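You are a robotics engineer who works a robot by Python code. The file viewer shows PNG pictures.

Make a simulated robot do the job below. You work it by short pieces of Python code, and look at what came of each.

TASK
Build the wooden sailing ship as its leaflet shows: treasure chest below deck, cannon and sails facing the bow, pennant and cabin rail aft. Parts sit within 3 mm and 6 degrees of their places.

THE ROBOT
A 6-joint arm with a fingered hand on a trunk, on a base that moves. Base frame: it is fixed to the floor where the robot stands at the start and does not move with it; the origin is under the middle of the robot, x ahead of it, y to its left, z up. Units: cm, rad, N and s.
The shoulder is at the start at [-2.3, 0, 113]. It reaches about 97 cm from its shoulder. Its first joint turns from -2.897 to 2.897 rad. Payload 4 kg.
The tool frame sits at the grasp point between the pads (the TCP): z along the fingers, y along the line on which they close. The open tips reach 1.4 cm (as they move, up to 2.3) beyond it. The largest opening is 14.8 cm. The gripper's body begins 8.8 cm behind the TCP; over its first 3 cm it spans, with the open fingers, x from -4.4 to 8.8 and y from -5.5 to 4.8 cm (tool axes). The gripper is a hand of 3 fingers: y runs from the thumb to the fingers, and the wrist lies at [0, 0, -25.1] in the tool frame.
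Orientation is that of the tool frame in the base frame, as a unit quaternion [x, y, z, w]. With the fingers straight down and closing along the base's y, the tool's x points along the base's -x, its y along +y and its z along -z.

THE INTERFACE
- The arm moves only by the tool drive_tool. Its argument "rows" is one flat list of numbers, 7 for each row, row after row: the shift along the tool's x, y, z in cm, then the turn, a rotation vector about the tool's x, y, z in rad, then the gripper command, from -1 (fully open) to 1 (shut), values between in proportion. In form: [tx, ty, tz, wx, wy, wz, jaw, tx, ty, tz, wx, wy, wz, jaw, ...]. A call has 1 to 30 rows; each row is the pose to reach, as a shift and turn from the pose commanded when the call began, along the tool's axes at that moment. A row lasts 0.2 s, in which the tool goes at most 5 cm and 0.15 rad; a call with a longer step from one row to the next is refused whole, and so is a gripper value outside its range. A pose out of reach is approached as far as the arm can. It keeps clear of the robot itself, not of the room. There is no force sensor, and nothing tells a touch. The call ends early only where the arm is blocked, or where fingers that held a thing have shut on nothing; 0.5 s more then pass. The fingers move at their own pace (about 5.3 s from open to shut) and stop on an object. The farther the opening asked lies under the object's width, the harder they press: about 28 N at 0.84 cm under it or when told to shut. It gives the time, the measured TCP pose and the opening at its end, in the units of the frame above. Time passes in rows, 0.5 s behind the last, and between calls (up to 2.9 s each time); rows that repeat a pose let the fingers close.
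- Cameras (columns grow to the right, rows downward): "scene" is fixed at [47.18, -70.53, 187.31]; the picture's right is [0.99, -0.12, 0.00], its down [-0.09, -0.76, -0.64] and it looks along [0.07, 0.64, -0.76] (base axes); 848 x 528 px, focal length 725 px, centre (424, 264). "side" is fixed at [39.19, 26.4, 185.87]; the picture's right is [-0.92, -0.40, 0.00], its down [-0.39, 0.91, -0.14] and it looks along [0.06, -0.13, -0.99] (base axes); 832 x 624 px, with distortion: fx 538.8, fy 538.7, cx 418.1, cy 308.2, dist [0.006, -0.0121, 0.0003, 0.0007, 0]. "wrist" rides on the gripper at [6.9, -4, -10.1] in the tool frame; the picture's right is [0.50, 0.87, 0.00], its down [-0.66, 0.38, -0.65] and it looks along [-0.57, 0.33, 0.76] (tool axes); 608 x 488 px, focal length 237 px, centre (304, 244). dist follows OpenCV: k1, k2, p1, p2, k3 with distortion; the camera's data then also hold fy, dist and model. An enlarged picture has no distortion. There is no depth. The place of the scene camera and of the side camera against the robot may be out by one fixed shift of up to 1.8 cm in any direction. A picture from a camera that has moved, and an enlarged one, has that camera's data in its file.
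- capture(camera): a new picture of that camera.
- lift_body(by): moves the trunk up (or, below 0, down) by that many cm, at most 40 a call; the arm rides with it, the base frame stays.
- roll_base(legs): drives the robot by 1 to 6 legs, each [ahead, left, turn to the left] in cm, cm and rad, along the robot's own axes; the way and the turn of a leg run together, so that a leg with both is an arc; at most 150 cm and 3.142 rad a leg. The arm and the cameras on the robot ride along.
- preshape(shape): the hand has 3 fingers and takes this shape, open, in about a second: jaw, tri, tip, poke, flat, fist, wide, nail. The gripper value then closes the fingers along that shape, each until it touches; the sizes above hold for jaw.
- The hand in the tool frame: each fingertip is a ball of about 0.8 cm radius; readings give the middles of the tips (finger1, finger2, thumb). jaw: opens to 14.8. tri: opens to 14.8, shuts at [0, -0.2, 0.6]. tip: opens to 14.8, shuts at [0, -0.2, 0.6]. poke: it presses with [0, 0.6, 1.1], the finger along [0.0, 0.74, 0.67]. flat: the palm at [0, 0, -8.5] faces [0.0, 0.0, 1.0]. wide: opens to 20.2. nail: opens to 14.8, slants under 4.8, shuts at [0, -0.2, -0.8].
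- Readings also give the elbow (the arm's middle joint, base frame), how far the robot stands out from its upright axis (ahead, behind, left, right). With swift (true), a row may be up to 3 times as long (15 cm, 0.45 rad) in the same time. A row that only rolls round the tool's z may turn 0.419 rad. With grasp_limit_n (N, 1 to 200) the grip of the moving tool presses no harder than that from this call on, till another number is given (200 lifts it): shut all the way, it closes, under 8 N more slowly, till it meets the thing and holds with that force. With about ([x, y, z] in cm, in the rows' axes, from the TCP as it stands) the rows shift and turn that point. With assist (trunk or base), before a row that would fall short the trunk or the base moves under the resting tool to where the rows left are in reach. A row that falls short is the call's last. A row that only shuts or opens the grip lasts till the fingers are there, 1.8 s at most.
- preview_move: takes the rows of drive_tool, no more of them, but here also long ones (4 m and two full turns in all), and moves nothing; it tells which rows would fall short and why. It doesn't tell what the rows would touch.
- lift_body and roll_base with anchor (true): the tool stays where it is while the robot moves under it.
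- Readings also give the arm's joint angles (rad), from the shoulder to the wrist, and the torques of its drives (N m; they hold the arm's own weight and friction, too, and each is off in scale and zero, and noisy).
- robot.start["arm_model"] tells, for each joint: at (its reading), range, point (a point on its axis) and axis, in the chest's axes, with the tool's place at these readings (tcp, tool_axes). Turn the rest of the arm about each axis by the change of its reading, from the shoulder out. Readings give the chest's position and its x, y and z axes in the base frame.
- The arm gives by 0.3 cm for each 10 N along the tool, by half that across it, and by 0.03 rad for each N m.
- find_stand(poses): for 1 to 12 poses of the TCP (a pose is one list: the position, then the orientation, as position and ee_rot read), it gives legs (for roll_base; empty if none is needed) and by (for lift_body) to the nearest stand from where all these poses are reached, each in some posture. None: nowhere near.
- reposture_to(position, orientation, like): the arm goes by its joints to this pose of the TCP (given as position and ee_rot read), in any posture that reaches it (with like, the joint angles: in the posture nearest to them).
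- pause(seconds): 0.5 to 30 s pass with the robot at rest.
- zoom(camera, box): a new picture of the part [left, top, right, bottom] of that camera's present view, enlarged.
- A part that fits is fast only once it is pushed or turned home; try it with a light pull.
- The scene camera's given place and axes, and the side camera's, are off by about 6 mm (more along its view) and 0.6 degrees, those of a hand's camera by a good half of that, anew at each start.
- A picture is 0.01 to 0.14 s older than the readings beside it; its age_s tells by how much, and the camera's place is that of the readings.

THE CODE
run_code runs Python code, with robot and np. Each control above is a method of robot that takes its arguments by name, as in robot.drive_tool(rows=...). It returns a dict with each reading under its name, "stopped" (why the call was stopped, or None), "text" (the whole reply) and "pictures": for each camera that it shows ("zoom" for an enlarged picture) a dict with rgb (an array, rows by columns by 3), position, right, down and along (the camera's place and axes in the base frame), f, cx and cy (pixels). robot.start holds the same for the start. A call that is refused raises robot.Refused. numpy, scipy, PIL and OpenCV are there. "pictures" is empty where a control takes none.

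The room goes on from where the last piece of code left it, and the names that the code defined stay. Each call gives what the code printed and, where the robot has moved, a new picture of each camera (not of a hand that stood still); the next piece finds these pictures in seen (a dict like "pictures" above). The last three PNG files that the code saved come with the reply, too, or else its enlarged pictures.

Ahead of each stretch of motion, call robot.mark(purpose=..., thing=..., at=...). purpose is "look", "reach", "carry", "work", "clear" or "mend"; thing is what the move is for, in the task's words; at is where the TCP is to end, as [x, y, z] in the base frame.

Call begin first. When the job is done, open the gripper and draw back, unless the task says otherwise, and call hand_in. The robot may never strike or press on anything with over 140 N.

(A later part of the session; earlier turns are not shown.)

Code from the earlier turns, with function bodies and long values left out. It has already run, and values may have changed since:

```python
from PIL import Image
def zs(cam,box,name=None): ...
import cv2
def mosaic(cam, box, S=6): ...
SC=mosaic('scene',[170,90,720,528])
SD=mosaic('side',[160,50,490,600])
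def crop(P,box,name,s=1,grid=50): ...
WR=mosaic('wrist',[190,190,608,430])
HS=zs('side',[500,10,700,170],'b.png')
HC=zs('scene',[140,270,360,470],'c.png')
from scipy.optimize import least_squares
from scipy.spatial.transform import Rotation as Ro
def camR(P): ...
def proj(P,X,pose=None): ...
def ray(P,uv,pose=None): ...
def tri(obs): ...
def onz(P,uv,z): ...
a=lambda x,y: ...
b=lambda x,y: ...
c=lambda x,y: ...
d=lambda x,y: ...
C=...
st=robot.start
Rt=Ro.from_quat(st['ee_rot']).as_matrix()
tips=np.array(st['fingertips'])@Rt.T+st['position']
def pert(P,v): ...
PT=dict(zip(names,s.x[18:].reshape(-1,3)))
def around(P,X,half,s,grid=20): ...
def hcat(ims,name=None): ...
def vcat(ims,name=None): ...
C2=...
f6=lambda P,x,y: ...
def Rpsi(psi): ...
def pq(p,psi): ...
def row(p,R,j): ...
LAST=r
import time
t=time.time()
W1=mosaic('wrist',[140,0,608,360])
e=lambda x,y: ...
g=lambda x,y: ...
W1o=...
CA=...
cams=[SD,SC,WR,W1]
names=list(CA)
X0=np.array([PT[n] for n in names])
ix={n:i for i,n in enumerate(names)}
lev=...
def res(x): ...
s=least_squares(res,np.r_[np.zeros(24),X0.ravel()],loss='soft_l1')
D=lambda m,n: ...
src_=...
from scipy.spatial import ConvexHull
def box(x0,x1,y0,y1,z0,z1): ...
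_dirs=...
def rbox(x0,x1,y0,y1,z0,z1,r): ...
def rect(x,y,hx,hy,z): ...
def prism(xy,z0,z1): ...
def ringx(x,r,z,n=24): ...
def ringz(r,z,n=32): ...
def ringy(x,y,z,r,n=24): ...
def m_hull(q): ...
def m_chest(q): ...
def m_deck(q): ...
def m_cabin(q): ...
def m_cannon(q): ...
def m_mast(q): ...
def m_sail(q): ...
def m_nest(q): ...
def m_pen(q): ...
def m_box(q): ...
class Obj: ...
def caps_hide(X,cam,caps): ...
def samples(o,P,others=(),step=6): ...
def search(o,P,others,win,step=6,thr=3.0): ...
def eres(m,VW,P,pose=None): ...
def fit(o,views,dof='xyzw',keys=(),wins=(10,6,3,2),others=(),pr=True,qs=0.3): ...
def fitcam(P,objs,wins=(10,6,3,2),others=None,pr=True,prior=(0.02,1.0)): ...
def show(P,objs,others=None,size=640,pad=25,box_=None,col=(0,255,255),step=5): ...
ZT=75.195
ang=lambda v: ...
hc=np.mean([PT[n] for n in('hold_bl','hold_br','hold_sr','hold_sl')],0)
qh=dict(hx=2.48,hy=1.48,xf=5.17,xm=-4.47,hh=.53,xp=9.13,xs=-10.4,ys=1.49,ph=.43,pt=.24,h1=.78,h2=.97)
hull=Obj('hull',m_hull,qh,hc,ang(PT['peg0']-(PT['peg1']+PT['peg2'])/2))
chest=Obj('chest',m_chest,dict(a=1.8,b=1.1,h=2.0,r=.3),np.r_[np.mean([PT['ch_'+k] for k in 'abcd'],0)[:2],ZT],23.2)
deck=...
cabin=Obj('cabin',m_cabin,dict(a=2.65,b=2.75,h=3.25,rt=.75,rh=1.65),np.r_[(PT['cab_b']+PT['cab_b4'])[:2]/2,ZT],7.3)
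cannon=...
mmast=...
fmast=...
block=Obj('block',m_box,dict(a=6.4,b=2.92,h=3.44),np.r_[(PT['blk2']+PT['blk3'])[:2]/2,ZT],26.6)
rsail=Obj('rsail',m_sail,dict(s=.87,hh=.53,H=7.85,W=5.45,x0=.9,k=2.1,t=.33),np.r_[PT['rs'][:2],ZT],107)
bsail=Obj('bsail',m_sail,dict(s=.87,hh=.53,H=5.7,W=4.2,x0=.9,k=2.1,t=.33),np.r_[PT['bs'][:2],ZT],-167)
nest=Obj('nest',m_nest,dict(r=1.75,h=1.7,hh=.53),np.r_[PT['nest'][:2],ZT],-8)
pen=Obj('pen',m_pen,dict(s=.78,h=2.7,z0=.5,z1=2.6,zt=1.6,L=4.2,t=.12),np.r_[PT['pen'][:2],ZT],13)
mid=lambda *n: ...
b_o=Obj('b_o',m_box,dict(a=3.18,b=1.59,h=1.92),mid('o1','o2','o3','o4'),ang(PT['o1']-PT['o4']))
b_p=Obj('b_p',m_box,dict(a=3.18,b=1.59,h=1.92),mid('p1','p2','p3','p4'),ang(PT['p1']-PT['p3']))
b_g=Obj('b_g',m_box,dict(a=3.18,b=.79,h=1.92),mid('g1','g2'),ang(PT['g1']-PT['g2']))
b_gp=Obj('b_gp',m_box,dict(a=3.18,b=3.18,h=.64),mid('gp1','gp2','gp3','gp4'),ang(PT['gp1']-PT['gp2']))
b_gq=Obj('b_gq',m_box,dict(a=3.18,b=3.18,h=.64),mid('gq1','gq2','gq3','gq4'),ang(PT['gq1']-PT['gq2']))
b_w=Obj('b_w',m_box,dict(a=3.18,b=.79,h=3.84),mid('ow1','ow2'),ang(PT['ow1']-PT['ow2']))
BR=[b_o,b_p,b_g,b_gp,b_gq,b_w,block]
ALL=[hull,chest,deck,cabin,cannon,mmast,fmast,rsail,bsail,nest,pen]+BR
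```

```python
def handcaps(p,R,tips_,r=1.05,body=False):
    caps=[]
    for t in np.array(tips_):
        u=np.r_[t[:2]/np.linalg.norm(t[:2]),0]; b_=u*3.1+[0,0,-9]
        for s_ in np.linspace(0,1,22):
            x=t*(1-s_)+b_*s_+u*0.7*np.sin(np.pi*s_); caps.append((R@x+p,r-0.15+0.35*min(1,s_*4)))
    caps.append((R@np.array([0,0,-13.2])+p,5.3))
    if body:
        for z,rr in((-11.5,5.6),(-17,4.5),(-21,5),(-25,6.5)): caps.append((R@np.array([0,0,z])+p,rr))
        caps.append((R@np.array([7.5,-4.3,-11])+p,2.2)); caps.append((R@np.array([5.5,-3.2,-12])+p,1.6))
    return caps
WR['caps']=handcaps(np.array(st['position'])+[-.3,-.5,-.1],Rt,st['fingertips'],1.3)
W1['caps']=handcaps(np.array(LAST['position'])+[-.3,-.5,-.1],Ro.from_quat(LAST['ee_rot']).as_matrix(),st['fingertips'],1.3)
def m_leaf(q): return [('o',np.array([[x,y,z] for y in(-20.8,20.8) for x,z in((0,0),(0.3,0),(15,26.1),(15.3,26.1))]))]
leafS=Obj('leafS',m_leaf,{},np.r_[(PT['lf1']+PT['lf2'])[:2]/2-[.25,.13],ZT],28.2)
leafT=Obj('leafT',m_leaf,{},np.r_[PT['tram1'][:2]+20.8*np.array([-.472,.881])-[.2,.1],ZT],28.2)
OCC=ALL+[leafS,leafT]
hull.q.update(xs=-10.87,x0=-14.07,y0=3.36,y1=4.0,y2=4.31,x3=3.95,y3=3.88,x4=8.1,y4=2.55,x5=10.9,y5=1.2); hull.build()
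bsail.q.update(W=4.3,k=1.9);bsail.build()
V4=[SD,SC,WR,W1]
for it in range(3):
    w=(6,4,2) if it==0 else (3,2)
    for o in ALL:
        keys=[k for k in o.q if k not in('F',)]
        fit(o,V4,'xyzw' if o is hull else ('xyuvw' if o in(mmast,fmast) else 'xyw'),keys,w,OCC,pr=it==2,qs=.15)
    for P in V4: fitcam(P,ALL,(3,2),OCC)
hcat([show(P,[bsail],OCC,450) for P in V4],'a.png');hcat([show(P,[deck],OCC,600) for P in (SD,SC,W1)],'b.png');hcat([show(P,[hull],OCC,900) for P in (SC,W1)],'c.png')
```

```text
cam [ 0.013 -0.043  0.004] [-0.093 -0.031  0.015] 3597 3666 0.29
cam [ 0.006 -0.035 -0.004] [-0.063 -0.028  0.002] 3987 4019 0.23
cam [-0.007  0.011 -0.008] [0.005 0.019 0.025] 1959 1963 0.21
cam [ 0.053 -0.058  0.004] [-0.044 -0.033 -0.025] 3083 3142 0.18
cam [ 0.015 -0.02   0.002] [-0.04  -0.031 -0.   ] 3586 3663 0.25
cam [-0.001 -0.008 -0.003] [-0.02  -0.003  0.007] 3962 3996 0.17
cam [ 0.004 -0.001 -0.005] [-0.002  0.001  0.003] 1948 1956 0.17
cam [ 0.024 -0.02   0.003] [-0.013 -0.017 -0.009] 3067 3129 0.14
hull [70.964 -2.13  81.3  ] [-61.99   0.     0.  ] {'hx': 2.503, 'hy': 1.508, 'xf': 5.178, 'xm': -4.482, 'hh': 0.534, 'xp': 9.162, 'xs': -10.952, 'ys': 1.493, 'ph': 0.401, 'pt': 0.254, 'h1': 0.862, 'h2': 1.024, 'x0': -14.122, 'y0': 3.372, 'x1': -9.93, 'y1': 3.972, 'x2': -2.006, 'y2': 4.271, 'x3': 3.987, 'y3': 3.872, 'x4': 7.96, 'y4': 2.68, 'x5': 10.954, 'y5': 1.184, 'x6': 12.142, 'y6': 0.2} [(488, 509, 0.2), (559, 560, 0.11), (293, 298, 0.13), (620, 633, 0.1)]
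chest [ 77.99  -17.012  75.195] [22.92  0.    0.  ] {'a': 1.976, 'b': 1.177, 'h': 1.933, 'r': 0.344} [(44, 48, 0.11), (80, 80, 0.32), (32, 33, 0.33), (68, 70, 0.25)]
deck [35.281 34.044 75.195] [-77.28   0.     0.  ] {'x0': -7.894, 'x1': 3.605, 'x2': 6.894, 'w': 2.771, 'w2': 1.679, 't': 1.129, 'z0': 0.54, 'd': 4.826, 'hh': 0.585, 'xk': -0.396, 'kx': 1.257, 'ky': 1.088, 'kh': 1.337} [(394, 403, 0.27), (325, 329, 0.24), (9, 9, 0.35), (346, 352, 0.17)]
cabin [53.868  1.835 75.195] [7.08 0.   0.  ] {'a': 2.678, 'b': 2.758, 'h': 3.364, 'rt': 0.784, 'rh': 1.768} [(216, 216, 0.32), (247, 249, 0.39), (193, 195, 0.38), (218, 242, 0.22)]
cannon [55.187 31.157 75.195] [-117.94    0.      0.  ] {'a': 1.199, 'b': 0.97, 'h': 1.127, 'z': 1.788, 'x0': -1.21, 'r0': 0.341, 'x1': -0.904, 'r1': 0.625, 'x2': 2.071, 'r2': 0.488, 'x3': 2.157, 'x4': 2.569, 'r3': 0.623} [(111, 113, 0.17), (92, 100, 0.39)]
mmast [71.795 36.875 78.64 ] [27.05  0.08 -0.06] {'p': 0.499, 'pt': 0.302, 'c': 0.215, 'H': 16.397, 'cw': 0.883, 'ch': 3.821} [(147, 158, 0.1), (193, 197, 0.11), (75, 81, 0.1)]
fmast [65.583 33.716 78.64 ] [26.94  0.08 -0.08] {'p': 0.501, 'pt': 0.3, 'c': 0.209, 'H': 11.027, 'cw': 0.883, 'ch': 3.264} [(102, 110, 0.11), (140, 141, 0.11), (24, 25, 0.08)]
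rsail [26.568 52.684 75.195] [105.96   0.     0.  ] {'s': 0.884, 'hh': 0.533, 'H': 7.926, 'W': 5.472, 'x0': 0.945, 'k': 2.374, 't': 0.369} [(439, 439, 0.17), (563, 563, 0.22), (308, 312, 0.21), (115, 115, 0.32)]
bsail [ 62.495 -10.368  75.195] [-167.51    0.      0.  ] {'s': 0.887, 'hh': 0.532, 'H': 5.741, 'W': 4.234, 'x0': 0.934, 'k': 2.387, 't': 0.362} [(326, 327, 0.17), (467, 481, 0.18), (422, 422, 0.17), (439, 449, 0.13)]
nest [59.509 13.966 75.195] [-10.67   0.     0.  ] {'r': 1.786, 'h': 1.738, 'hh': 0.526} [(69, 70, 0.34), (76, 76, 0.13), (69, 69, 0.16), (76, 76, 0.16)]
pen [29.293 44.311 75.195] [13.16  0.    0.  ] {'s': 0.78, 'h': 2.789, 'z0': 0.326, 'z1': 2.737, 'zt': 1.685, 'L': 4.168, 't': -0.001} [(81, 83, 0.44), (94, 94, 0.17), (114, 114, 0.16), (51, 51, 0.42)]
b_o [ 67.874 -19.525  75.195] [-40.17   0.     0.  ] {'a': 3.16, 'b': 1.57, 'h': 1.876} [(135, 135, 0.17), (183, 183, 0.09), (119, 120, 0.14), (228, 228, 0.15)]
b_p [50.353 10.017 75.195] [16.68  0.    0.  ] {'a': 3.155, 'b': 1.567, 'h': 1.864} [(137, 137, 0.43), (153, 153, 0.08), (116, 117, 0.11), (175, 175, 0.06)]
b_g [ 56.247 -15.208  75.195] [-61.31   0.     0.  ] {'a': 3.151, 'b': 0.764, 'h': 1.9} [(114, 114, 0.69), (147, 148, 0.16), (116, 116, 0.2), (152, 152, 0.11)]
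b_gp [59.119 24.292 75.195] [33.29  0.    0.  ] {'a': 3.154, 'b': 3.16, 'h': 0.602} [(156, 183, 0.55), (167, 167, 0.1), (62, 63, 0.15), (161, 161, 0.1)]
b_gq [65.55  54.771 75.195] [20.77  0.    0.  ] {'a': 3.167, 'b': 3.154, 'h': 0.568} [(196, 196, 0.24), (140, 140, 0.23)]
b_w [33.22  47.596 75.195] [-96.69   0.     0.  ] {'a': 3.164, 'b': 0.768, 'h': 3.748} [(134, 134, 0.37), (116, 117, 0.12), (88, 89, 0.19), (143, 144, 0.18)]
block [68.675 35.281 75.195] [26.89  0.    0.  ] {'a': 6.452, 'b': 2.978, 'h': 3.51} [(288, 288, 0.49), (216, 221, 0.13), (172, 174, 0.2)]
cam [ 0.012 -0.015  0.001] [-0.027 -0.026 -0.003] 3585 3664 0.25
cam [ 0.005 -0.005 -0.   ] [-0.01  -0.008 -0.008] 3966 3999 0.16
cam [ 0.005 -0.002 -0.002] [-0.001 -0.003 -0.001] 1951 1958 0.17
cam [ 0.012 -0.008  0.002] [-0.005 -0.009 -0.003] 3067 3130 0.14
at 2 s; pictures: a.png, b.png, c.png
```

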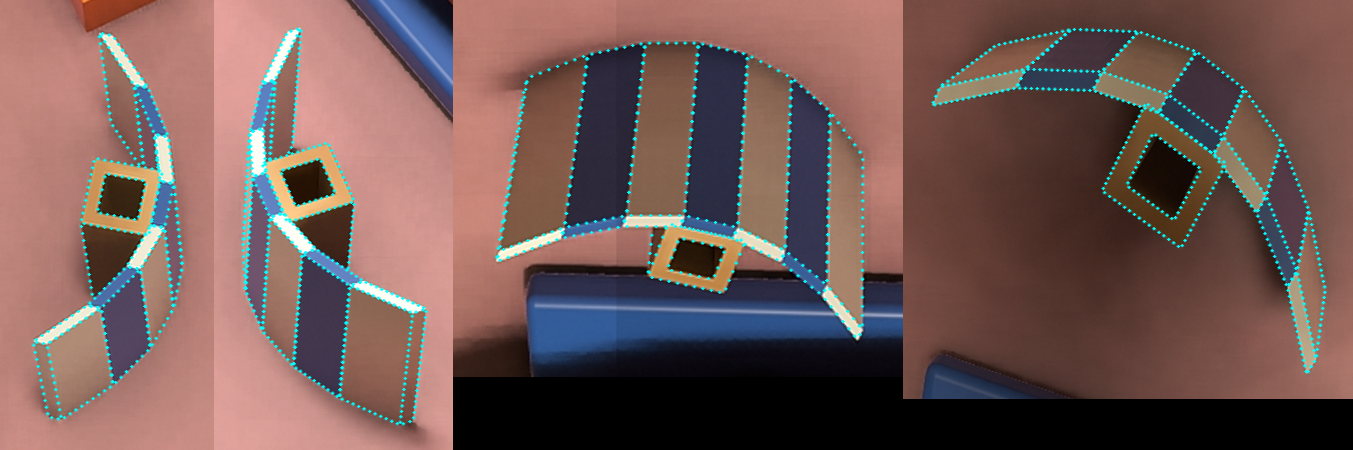

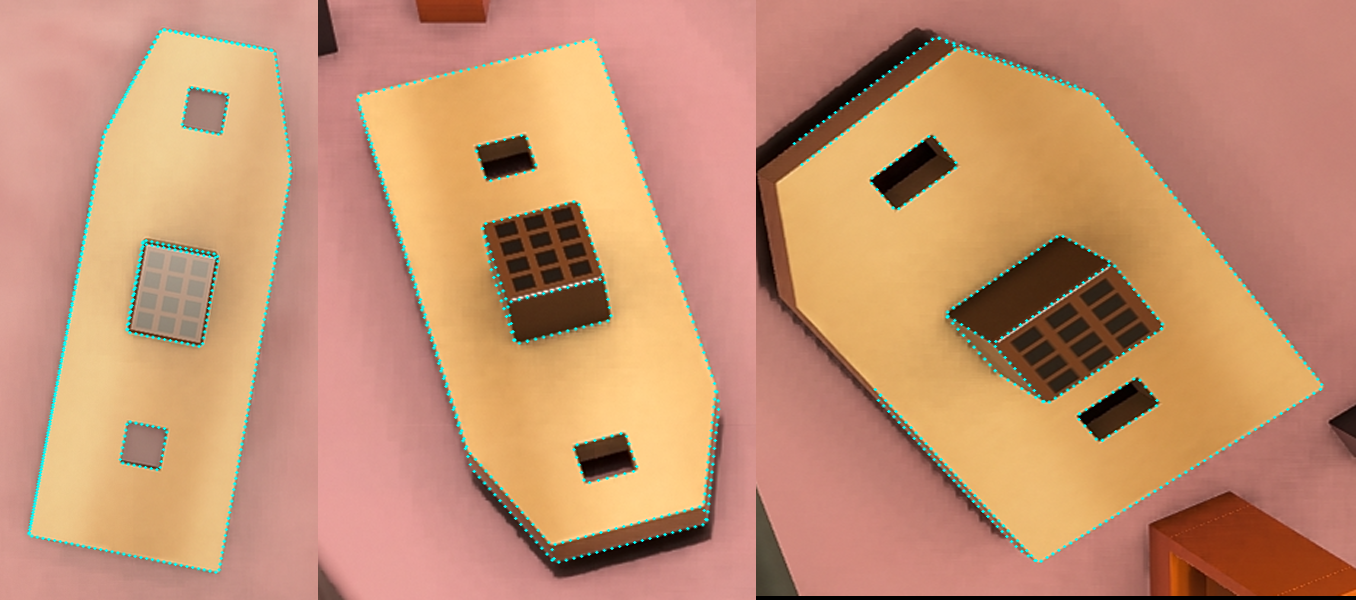

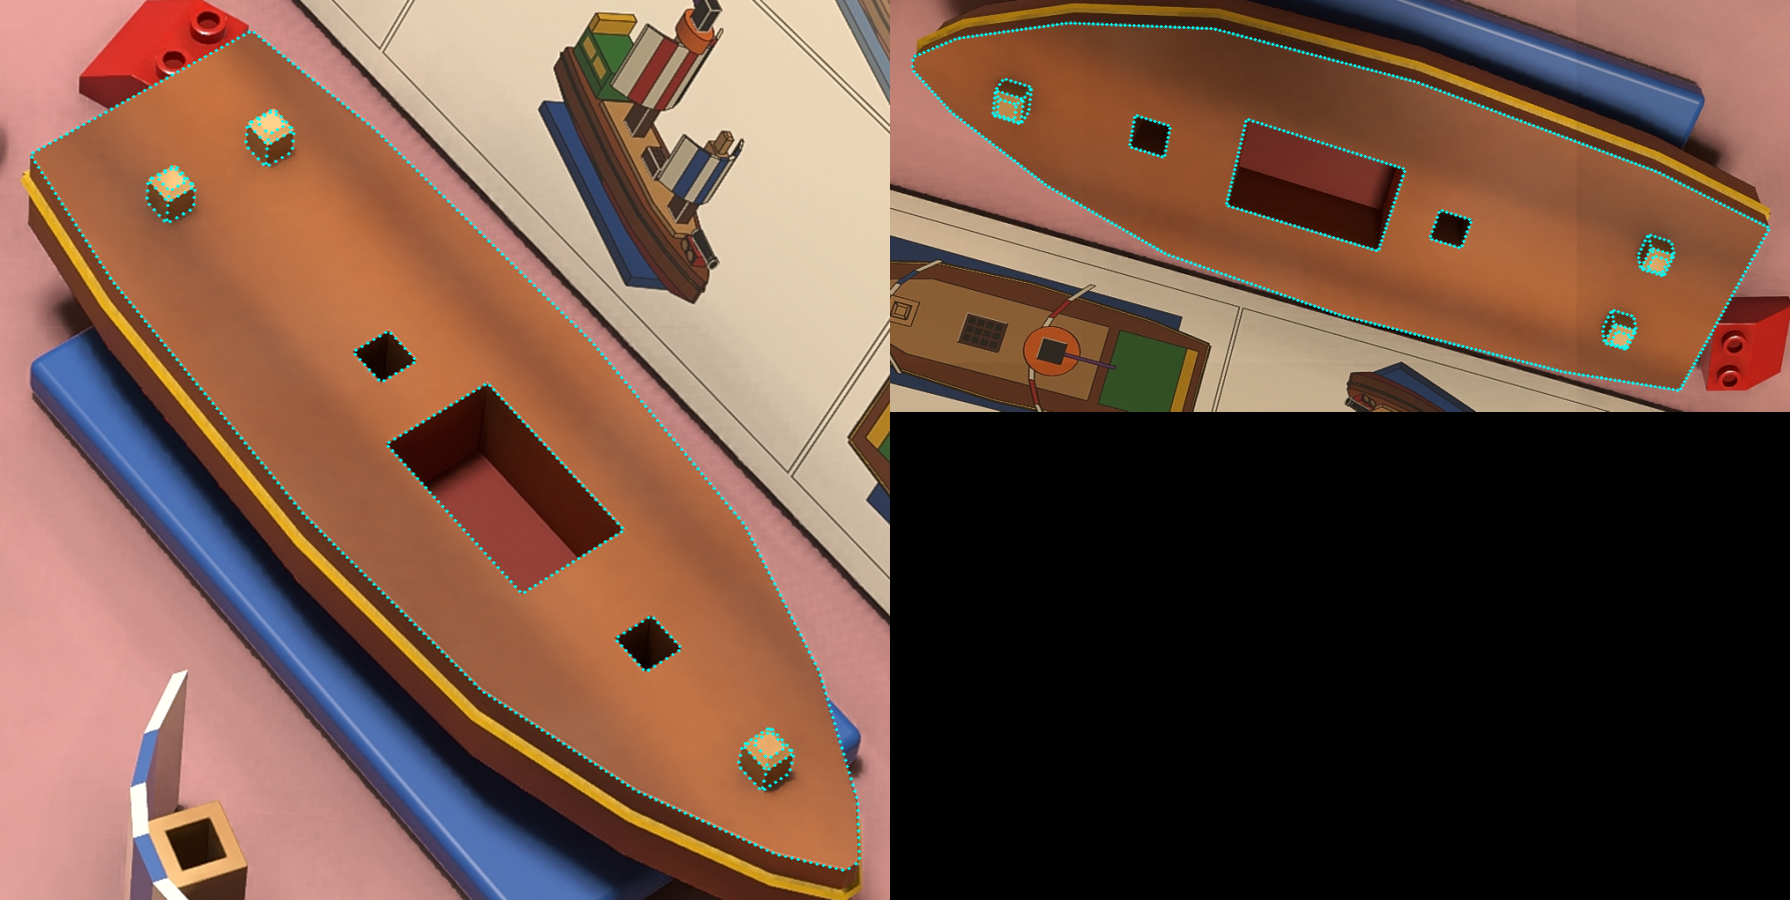

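```python
pen.q['t']=0.12; pen.build()
hull.q.update(xp=9.2,xs=-11.0,xf=5.2,xm=-4.5,ys=1.5); hull.build()
def jointBA(objs,views,win):
    spec=[];n=6*len(views)
    for o in objs:
        dof='z' if o is hull else ('xyzuvw' if o in(mmast,fmast) else 'xyw')
        keys=[k for k in o.q if k!='F' and not(o is hull and k in('xp','xs','xf','xm','ys')) and not(o is pen and k=='t')]
        spec.append((o,['xyzuvw'.index(ch) for ch in dof],keys,n)); n+=len(dof)+len(keys)
    Hs=np.eye(n)*4.;gv=np.zeros(n);tot=[]
    def app(o,idx,keys,x):
        v=np.zeros(6);v[idx]=x[:len(idx)];q=dict(o.q)
        for k,dv in zip(keys,x[len(idx):]): q[k]+=dv
        return Ro.from_rotvec(v[3:]).as_matrix()@o.R,o.p+v[:3],q
    for o,idx,keys,off in spec:
        k=len(idx)+len(keys); VW=o.w(o.V); VWs=[]
        for i in range(k):
            R,p,q=app(o,idx,keys,np.eye(k)[i]*1e-4); VWs.append(o.verts(q)@R.T+p)
        for ci,P in enumerate(views):
            m=search(o,P,OCC,win)
            if m is None or not len(m['I']): continue
            r0=eres(m,VW,P); R,t=P['pose']
            Jc=[(eres(m,VW,P,(Ro.from_rotvec(e_[:3]).as_matrix()@R,t+e_[3:]))-r0)/1e-5 for e_ in np.eye(6)*1e-5]
            Jm=np.array(Jc+[(eres(m,V,P)-r0)/1e-4 for V in VWs]).T; ii=np.r_[6*ci:6*ci+6,off:off+k]
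            w=1/(1+(r0/.35)**2); Hs[np.ix_(ii,ii)]+=Jm.T@(Jm*w[:,None]); gv[ii]+=Jm.T@(w*r0); tot+=list(np.abs(r0))
    x=-np.linalg.solve(Hs,gv)
    for ci,P in enumerate(views):
        R,t=P['pose']; P['pose']=(Ro.from_rotvec(x[6*ci:6*ci+3]).as_matrix()@R,t+x[6*ci+3:6*ci+6])
    for o,idx,keys,off in spec: o.R,o.p,o.q=app(o,idx,keys,x[off:off+len(idx)+len(keys)]); o.build()
    print(np.median(tot),np.abs(x).max())
for it in range(8): jointBA(ALL,V4,3)
for o in ALL: print(o.name,o.p,np.round(o.ypr(),2),{k:round(float(v),3) for k,v in o.q.items()})
for P in V4: print(np.degrees(Ro.from_matrix(P['pose'][0]@P['pose0'][0].T).as_rotvec()),P['pose'][1]-P['pose0'][1])
print('floor',hull.loc(tri([(SC,c(868,425)),(W1,e(785,1130))])))
```

```text
0.19173236936328206 0.27724826171175754
0.1734967902302597 0.1585032757293131
0.16430262476201668 0.053579235606231096
0.15701209008699318 0.018660660824570907
0.15446145820385912 0.006514969708580698
0.15210064500573117 0.00294468166537949
0.15239647030836884 0.0014883396469114823
0.15193051844833672 0.0017679277063212286
hull [70.964 -2.13  81.362] [-61.99   0.     0.  ] {'hx': 2.514, 'hy': 1.512, 'xf': 5.2, 'xm': -4.5, 'hh': 0.537, 'xp': 9.2, 'xs': -11.0, 'ys': 1.5, 'ph': 0.402, 'pt': 0.254, 'h1': 0.865, 'h2': 1.024, 'x0': -14.185, 'y0': 3.388, 'x1': -9.963, 'y1': 3.992, 'x2': -2.015, 'y2': 4.291, 'x3': 4.006, 'y3': 3.889, 'x4': 7.993, 'y4': 2.693, 'x5': 11.001, 'y5': 1.188, 'x6': 12.192, 'y6': 0.194}
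chest [ 78.031 -17.07   75.195] [22.96  0.    0.  ] {'a': 1.986, 'b': 1.182, 'h': 1.968, 'r': 0.355}
deck [35.127 34.195 75.195] [-77.26   0.     0.  ] {'x0': -7.936, 'x1': 3.631, 'x2': 6.918, 'w': 2.785, 'w2': 1.695, 't': 1.18, 'z0': 0.579, 'd': 4.851, 'hh': 0.586, 'xk': -0.398, 'kx': 1.264, 'ky': 1.093, 'kh': 1.342}
cabin [53.796  1.855 75.195] [7.09 0.   0.  ] {'a': 2.691, 'b': 2.77, 'h': 3.401, 'rt': 0.786, 'rh': 1.768}
cannon [55.127 31.313 75.195] [-117.9    0.     0. ] {'a': 1.2, 'b': 0.969, 'h': 1.152, 'z': 1.834, 'x0': -1.212, 'r0': 0.343, 'x1': -0.901, 'r1': 0.632, 'x2': 2.09, 'r2': 0.491, 'x3': 2.181, 'x4': 2.59, 'r3': 0.626}
mmast [71.799 37.049 78.786] [27.09 -0.01 -0.  ] {'p': 0.501, 'pt': 0.302, 'c': 0.214, 'H': 16.406, 'cw': 0.887, 'ch': 3.774, 'F': 2.6}
fmast [65.561 33.871 78.773] [26.96 -0.01 -0.04] {'p': 0.503, 'pt': 0.301, 'c': 0.211, 'H': 11.02, 'cw': 0.886, 'ch': 3.218, 'F': 2.6}
rsail [26.368 52.928 75.195] [105.98   0.     0.  ] {'s': 0.888, 'hh': 0.536, 'H': 7.989, 'W': 5.499, 'x0': 0.952, 'k': 2.389, 't': 0.362}
bsail [ 62.46  -10.401  75.195] [-167.5    0.     0. ] {'s': 0.891, 'hh': 0.535, 'H': 5.783, 'W': 4.253, 'x0': 0.938, 'k': 2.399, 't': 0.362}
nest [59.464 14.047 75.195] [-10.7   0.    0. ] {'r': 1.792, 'h': 1.77, 'hh': 0.529}
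pen [29.092 44.586 75.195] [12.2  0.   0. ] {'s': 0.796, 'h': 2.779, 'z0': 0.396, 'z1': 2.803, 'zt': 1.703, 'L': 4.199, 't': 0.12}
b_o [ 67.87  -19.595  75.195] [-40.16   0.     0.  ] {'a': 3.174, 'b': 1.576, 'h': 1.894}
b_p [50.263 10.084 75.195] [16.71  0.    0.  ] {'a': 3.171, 'b': 1.572, 'h': 1.884}
b_g [ 56.188 -15.261  75.195] [-61.3   0.    0. ] {'a': 3.165, 'b': 0.767, 'h': 1.917}
b_gp [59.078 24.438 75.195] [33.33  0.    0.  ] {'a': 3.173, 'b': 3.166, 'h': 0.611}
b_gq [65.544 55.047 75.195] [20.76  0.    0.  ] {'a': 3.182, 'b': 3.168, 'h': 0.602}
b_w [33.05  47.815 75.195] [-96.69   0.     0.  ] {'a': 3.176, 'b': 0.771, 'h': 3.809}
block [68.675 35.467 75.195] [26.92  0.    0.  ] {'a': 6.483, 'b': 2.983, 'h': 3.554}
[-0.163 -0.019  0.136] [ 0.942 -0.137  0.12 ]
[ 0.516 -0.178 -0.262] [ 1.687 -0.625 -0.323]
[-0.246 -0.185 -0.081] [-0.523 -0.62   0.097]
[-0.3   -0.211  0.016] [-0.467 -0.532  0.06 ]
floor [-2.496  1.629 -2.995]
at 2 s; pictures: none, as the robot has not moved
```

```python
import pickle
POSE={'scene':SC['pose'],'side':SD['pose']}
def basecam(cam):
    B=dict(robot.start['pictures'][cam]); B['pose']=POSE[cam]; return B
def fixedview(cam,X,S=6):
    B=basecam(cam); u=proj(B,X); H,W=B['rgb'].shape[:2]; w,h=W/S,H/S
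    l=float(np.clip(u[0]-w/2,0,W-w)); t=float(np.clip(u[1]-h/2,0,H-h))
    P=dict(robot.zoom(camera=cam,box=[l,t,l+w,t+h])['pictures']['zoom']); P['pose']=POSE[cam]; return P
A1=fixedview('scene',[60.3,-6,109.5],4.4); A2=fixedview('side',[59,-3,108],6)
crop(A1,[0,0,848,528],'a.png',2,50); crop(A2,[0,0,832,624],'b.png',2,50)
W1b=mosaic('wrist',[60,120,570,420],3); W1b['pose']=W1['pose']; crop(W1b,[0,0,1530,900],'c.png',1,50);
```

```text
at 2 s; pictures: a.png, b.png, c.png
```

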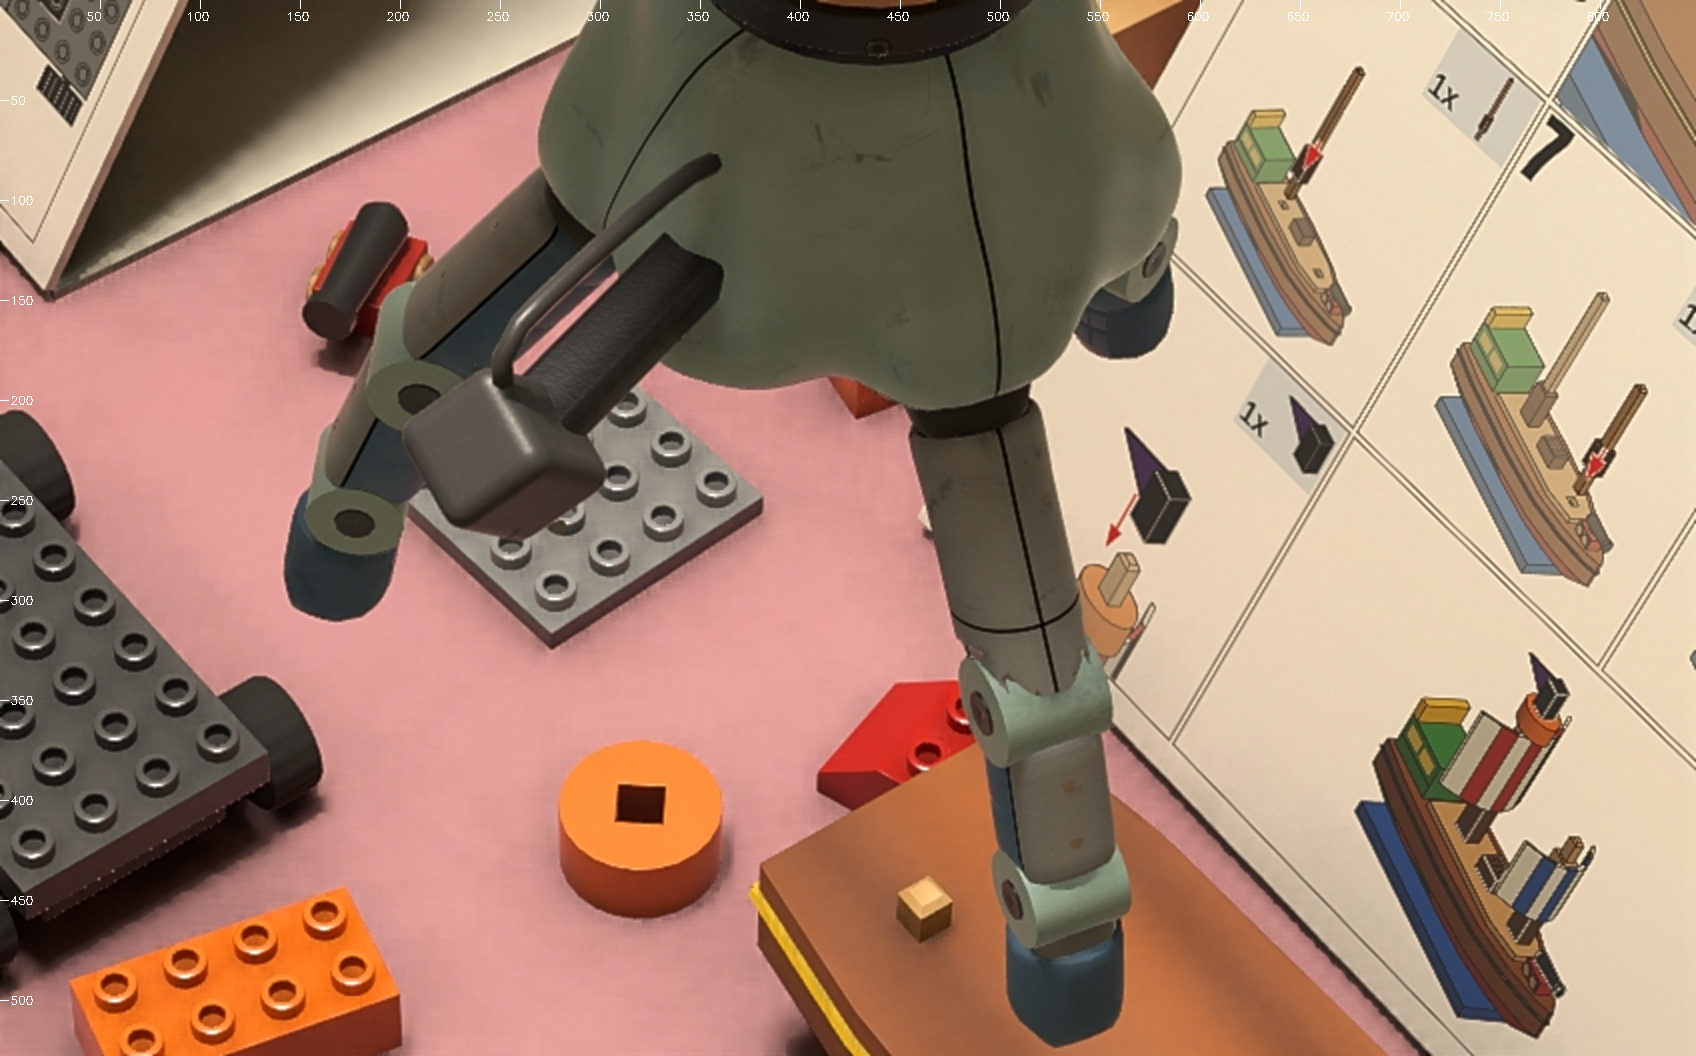

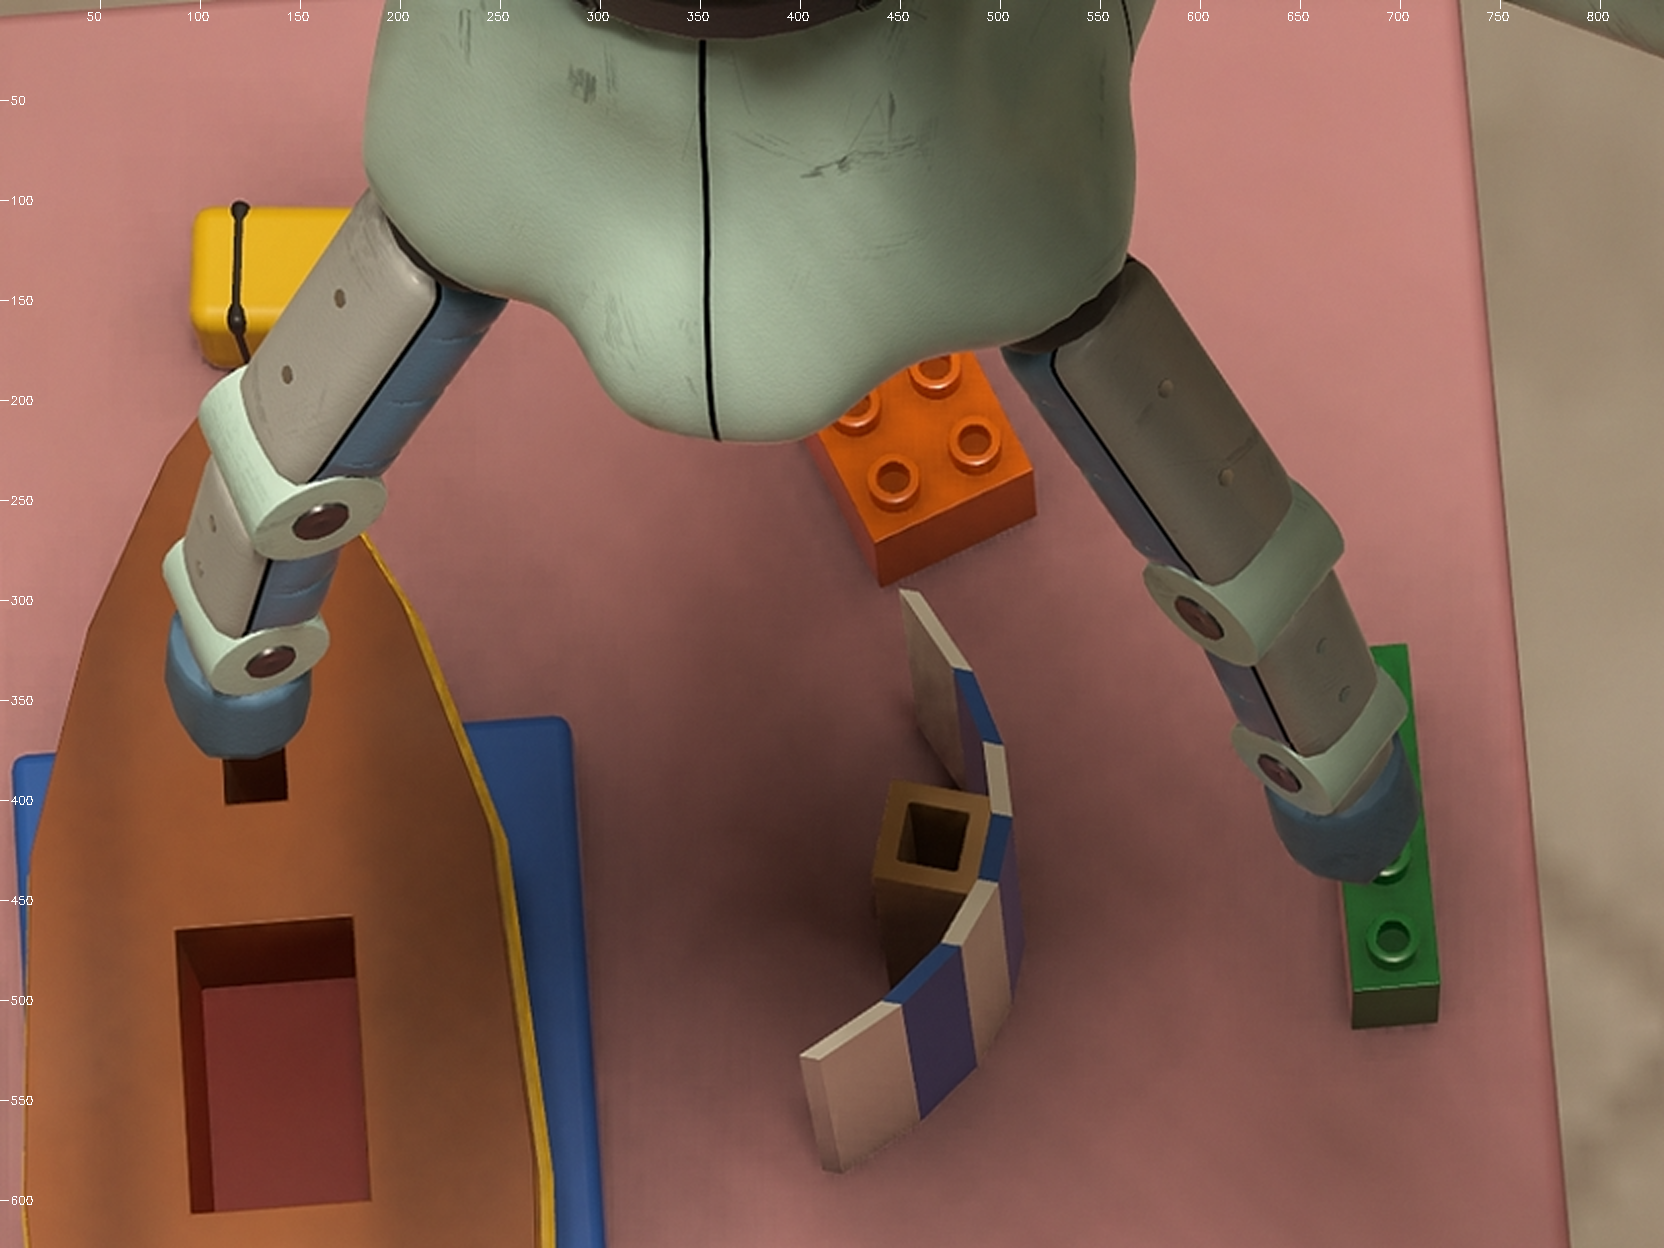

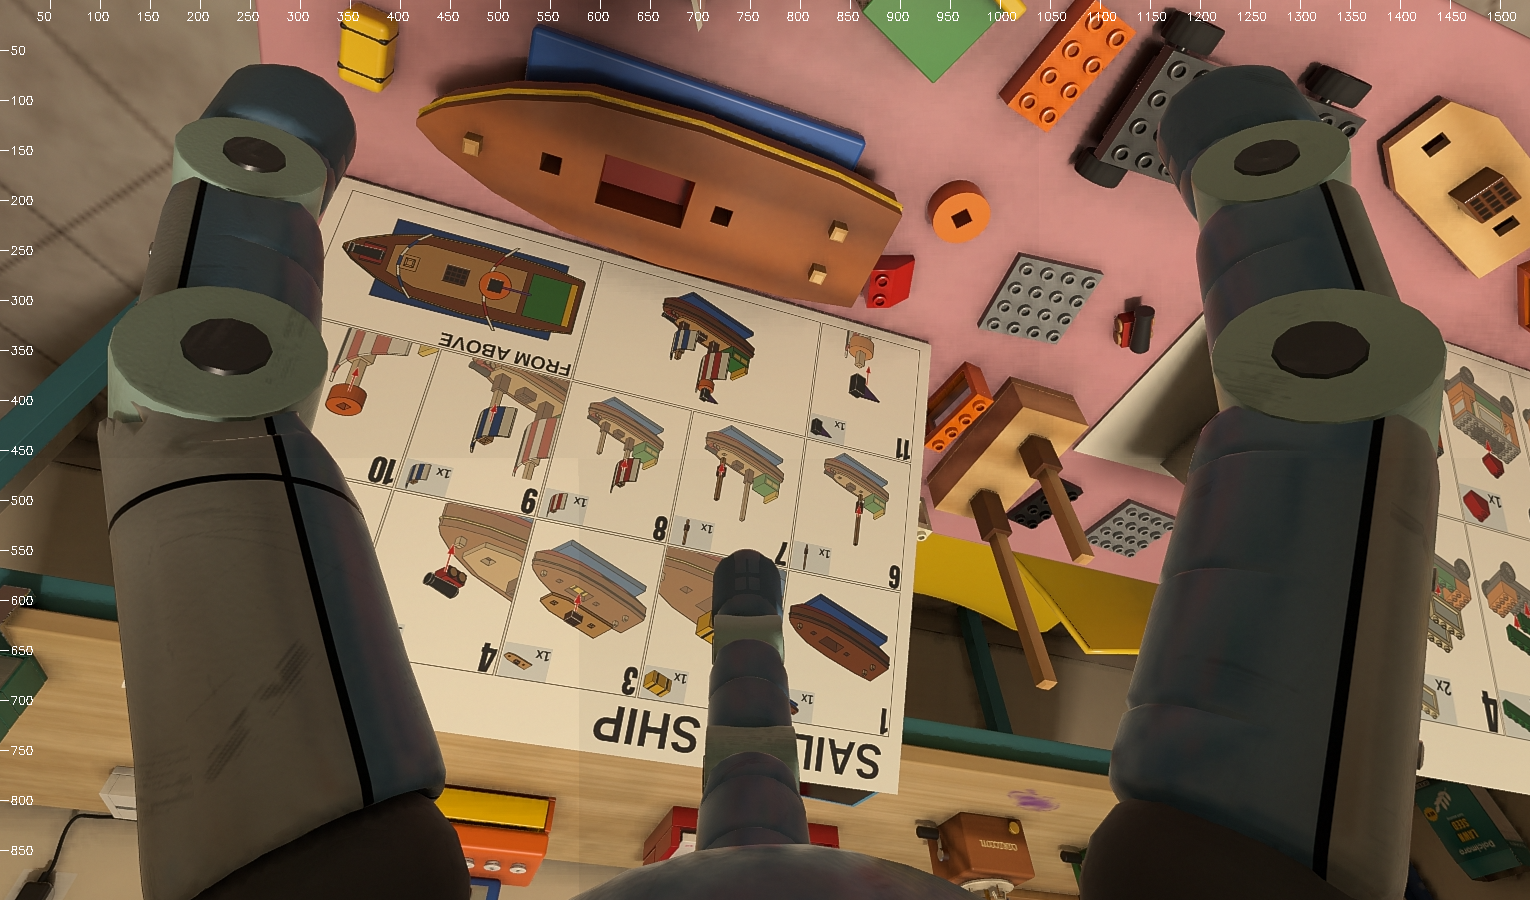

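```python
UA={'f1':30,'f2':150,'th':270}
def pin(k,side,r,z,w):
    t=np.radians(UA[k]); return np.array([r*np.cos(t)-side*w*np.sin(t),r*np.sin(t)+side*w*np.cos(t),z])
h2=lambda x,y:((x+.5)/2-.5,(y+.5)/2-.5)
OB=[(A1,'f1',-1,3,h2(354.5,523)),(A1,'th',1,2,h2(981,712)),(A1,'th',1,3,h2(1012,899)),(A1,'f2',1,3,h2(1154,262)),
(A2,'f2',-1,2,h2(321,521)),(A2,'f2',-1,3,h2(270,661)),(A2,'f1',1,2,h2(1199,617)),(A2,'f1',1,3,h2(1279,773)),
(W1b,'th',1,2,(226,346)),(W1b,'th',1,3,(254,154)),(W1b,'f1',-1,2,(1320,348)),(W1b,'f1',-1,3,(1267,156.5))]
R1=Ro.from_quat(LAST['ee_rot']).as_matrix(); p1=np.array(LAST['position']); TP=np.array(LAST['fingertips'])
def f(x):
    R=Ro.from_rotvec(x[:3]).as_matrix()@R1; p=p1+x[3:6]; r=[]
    for P,k,sd,j,uv in OB: r+=list(proj(P,R@pin(k,sd,*x[6+3*(j-2):9+3*(j-2)])+p)-uv)
    for P,k,uv in [(A1,0,h2(338,567)),(A1,2,h2(1065,988)),(A1,1,h2(1123,308)),(A2,1,h2(238,688)),(A2,0,h2(1343,812))]:
        r+=list((proj(P,R@TP[k]+p)-uv)/4)
    return np.r_[r,x[:2]/.003]
s=least_squares(f,np.r_[np.zeros(6),7,-3.5,.9,8,-1,.8]); print(s.x,np.round(s.fun,1))
Rh=Ro.from_rotvec(s.x[:3]).as_matrix()@R1; ph=p1+s.x[3:6]
HE=(Rh.T@W1['pose'][0],Rh.T@(W1['pose'][1]-ph)); print(ph,HE)
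def psi_of(R): return ang(R[:,1])
print(psi_of(Rh),Rh[:,2],psi_of(R1))
```

```text
[-0.005 -0.    -0.001 -0.21   0.011  0.33   6.629 -4.752  0.852  7.817 -1.571  0.787] [-0.8 -0.1  0.2 -0.3 -0.6 -1.1 -1.1 -0.5 -0.2 -0.9 -1.  -0.9 -1.   0.7  0.3  0.5 -1.6  0.3  2.2  0.1 -1.4 -0.5  1.5 -0.9  0.6  0.8  0.  -1.2 -0.5  0.9  0.6
 -0.7 -0.4 -0.4 -1.5 -0. ]
[ 60.27   -5.639 107.55 ] (array([[ 0.502, -0.653, -0.567],
       [ 0.865,  0.378,  0.329],
       [-0.   , -0.656,  0.755]]), array([  7.069,  -4.543, -10.124]))
106.72805342274808 [ 0.002 -0.006 -1.   ] 106.79503538403593
at 2 s; pictures: none, as the robot has not moved
```

```python
from scipy.ndimage import gaussian_filter1d
CMD={'p':ph.copy(),'R':Rpsi(106.8),'j':-1.0,'psi':106.8,'tilt':np.zeros(2)}
LOG=[dict(cp=CMD['p'].copy(),cR=CMD['R'].copy(),cam=W1['pose'],r=LAST)]
def Rof(psi,tilt): return Ro.from_rotvec([tilt[0],tilt[1],0]).as_matrix()@Rpsi(psi)
def jw(width): return float(np.clip(1-2*width/14.8,-1,1))
def jr(r): return jw(2*(r-0.8))
def plan(wps,v=3.6,w=0.135,rnd=2.0,nmin=2,acc=0.9):
    # wps: (p,psi[,tilt]); rounded corners, smooth speed
    pts=[np.r_[CMD['p'],CMD['psi'],CMD['tilt']]]
    for q in wps: pts.append(np.r_[q[0],pts[-1][3] if q[1] is None else q[1],q[2] if len(q)>2 else pts[-1][4:]])
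    pts=np.array(pts); dl=np.diff(pts,axis=0)
    seg=np.maximum(np.linalg.norm(dl[:,:3],axis=1),(np.abs(np.radians(dl[:,3]))+np.linalg.norm(dl[:,4:],axis=1))*v/w)+1e-6
    S=np.r_[0,np.cumsum(seg)]; ss=np.linspace(0,S[-1],600); Q=np.array([np.interp(ss,S,pts[:,k]) for k in range(6)]).T
    if len(wps)>1 and rnd:
        E=np.vstack([2*Q[0]-Q[:0:-1],Q,2*Q[-1]-Q[-2::-1]]); Q=gaussian_filter1d(E,rnd/(ss[1]-ss[0]),axis=0,truncate=2.5)[599:1199]
    Ltot=S[-1]; n=nmin
    while True:
        k=np.arange(n)+.5; sp=np.minimum(v,acc*np.minimum(k,n-k))
        if sp.sum()>=Ltot: break
        n+=1
    si=np.cumsum(sp)/sp.sum()*Ltot
    out=np.array([np.interp(si,ss,Q[:,k]) for k in range(6)]).T; out[-1]=pts[-1]
    return out
def rows_of(path,j):
    js=np.broadcast_to(CMD['j'] if j is None else j,len(path))
    return [float(x) for q,jj in zip(path,js) for x in row(q[:3],Rof(q[3],q[4:]),jj)],float(js[-1])
def run(path,j=None,pr=True,**kw):
    global LAST
    rows,jl=rows_of(path,j)
    r=robot.drive_tool(rows=rows,**kw); q=path[-1]
    CMD.update(p=q[:3].copy(),psi=float(q[3]),tilt=q[4:].copy(),R=Rof(q[3],q[4:]),j=jl); LAST=r
    if r['stopped']: print('STOPPED',r['text'])
    elif pr: print(len(path),'rows t',r['clock'],'cmd',CMD['p'],'read',r['position'],'w',r['width'],r['fingertips'],'q',r['joint angles'],'tq',r['joint torques'])
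    return r
def prev(path,j=None): print(len(path),robot.preview_move(rows=rows_of(path,j)[0])['text'])
def hold(n=1): return np.tile(np.r_[CMD['p'],CMD['psi'],CMD['tilt']],(n,1))
def dirv(deg): return np.array([np.cos(np.radians(deg)),np.sin(np.radians(deg)),0])
psi=chest.ypr()[0]-180
G=chest.p-0.49*dirv(psi); G[2]=83.5
path=plan([(G+[-1.5,1,6],psi+25),(G,psi)],v=2.0,w=0.27,acc=.5); prev(path)
robot.mark(purpose='reach',thing='treasure chest',at=[float(G[0]),float(G[1]),77.3])
r=run(path,jr(3.0),swift=True); print(r['text'])
```

```text
23 would fall short: row 14, 15, 16, 17, 18, 19, 20, 21, 22, 23 (row 14: joint 6 at its end (1 is at the shoulder); short by 0.7 cm and 2.339 rad; another posture of the arm reaches the last pose; with assist the robot looks for a place from which the rows are in reach)
fingertips at the last pose, as now bent (base frame): [[77.6, -24.9, 82.7], [72.1, -11.8, 82.7], [86.2, -13.6, 82.7]]
23 rows t 6.9 cmd [ 78.482 -16.878  83.5  ] read [78.78, -16.68, 83.48] w 4.38 [[2.61, 1.45, 0.52], [-2.57, 1.42, 0.64], [-0.04, -3.05, 0.64]] q [0.637, 0.967, 0.0, 1.194, 0.098, 0.883, 2.337] tq [1.81, -28.73, 0.52, -4.09, -0.02, -0.15, -0.13]
clock: 6.9
position: [78.78, -16.68, 83.48]
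ee_rot: [0.834, -0.551, -0.003, 0.001]
width: 4.38
shape: jaw
fingertips: [[2.61, 1.45, 0.52], [-2.57, 1.42, 0.64], [-0.04, -3.05, 0.64]]
joint angles: [0.637, 0.967, 0.0, 1.194, 0.098, 0.883, 2.337]
joint torques: [1.81, -28.73, 0.52, -4.09, -0.02, -0.15, -0.13]
elbow: [51.79, -5.75, 127.73]
joints allow a turn about the tool's z of: [0.524, -5.236]
trunk travel left (down, up): [-27.9, 3.8]
robot x, y, heading: [21.32, 5.46, 0.297]
stands out: [55.8, 27.5, 33.7, 46.9]
chest position: [15.92, 4.01, 113.31]
chest axes: [[0.9492, 0.2877, -0.1275], [-0.2901, 0.957, 0.0], [0.122, 0.037, 0.9918]]
at 7 s; pictures: scene, wrist, side
```

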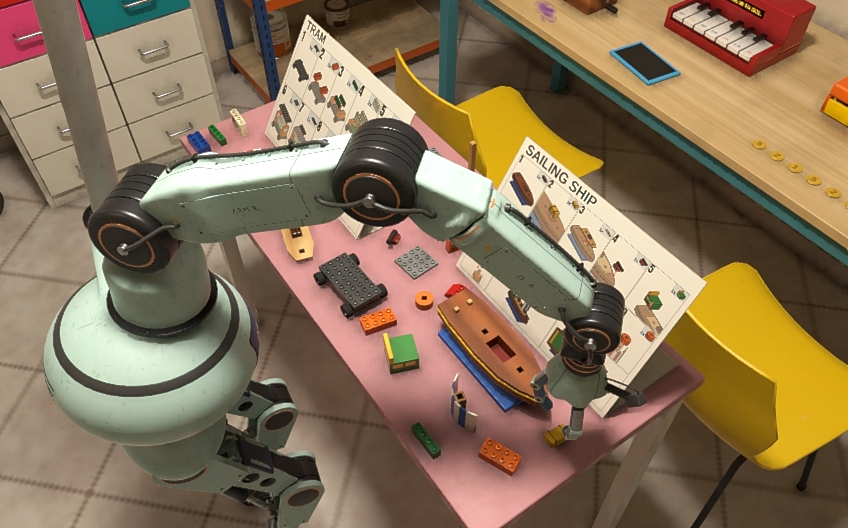

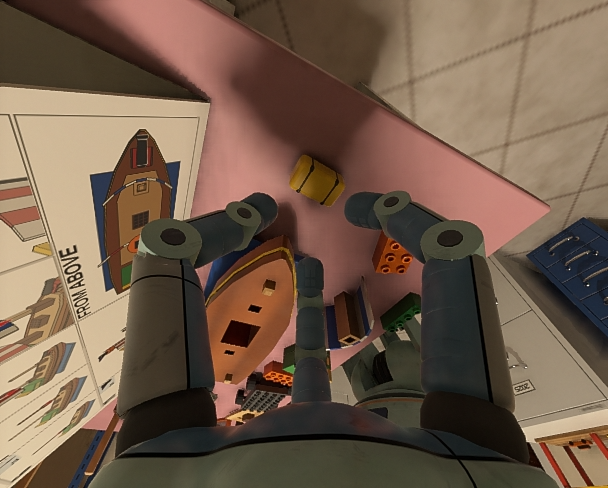

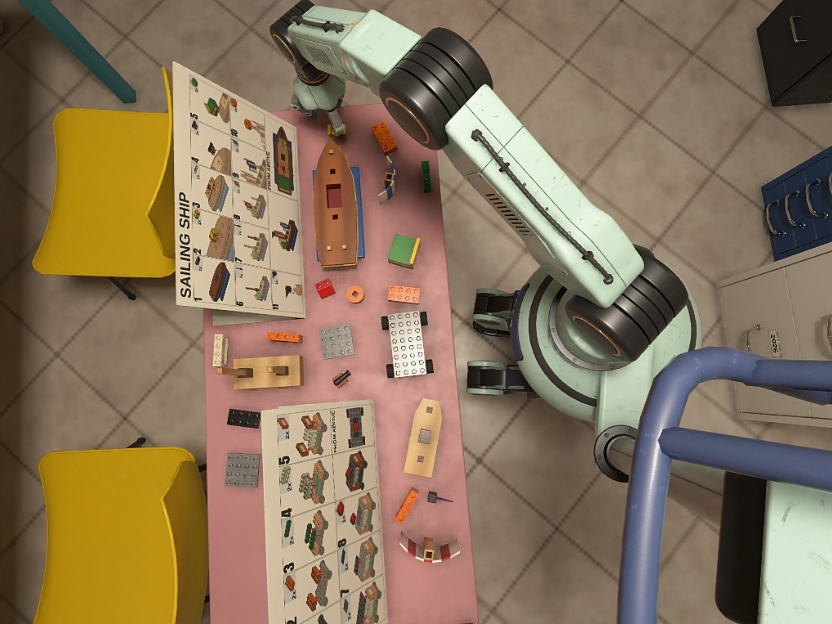

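```python
ERR={'p':np.zeros(3),'R':np.eye(3)}
def handpose(P): 
    R=P['pose'][0]@HE[0].T; return R,P['pose'][1]-R@HE[1]
def wristview(S=3,box_=[100,10,510,400]):
    P=mosaic('wrist',box_,S); R=ERR['R']@CMD['R']; p=CMD['p']+ERR['p']
    P['pose']=(R@HE[0],R@HE[1]+p); P['caps']=handcaps(p,R,LAST['fingertips']); return P
Wv=wristview()
crop(Wv,[0,0,1230,1170],'a.png',1,50)
Image.fromarray(show(Wv,ALL,OCC,1230,box_=[0,0,1230,1170])).save('b.png')
Cv=fixedview('scene',CMD['p']); Image.fromarray(show(Cv,ALL,OCC,1400,box_=[0,0,848,528])).save('c.png')
```

```text
at 7 s; pictures: a.png, b.png, c.png
```

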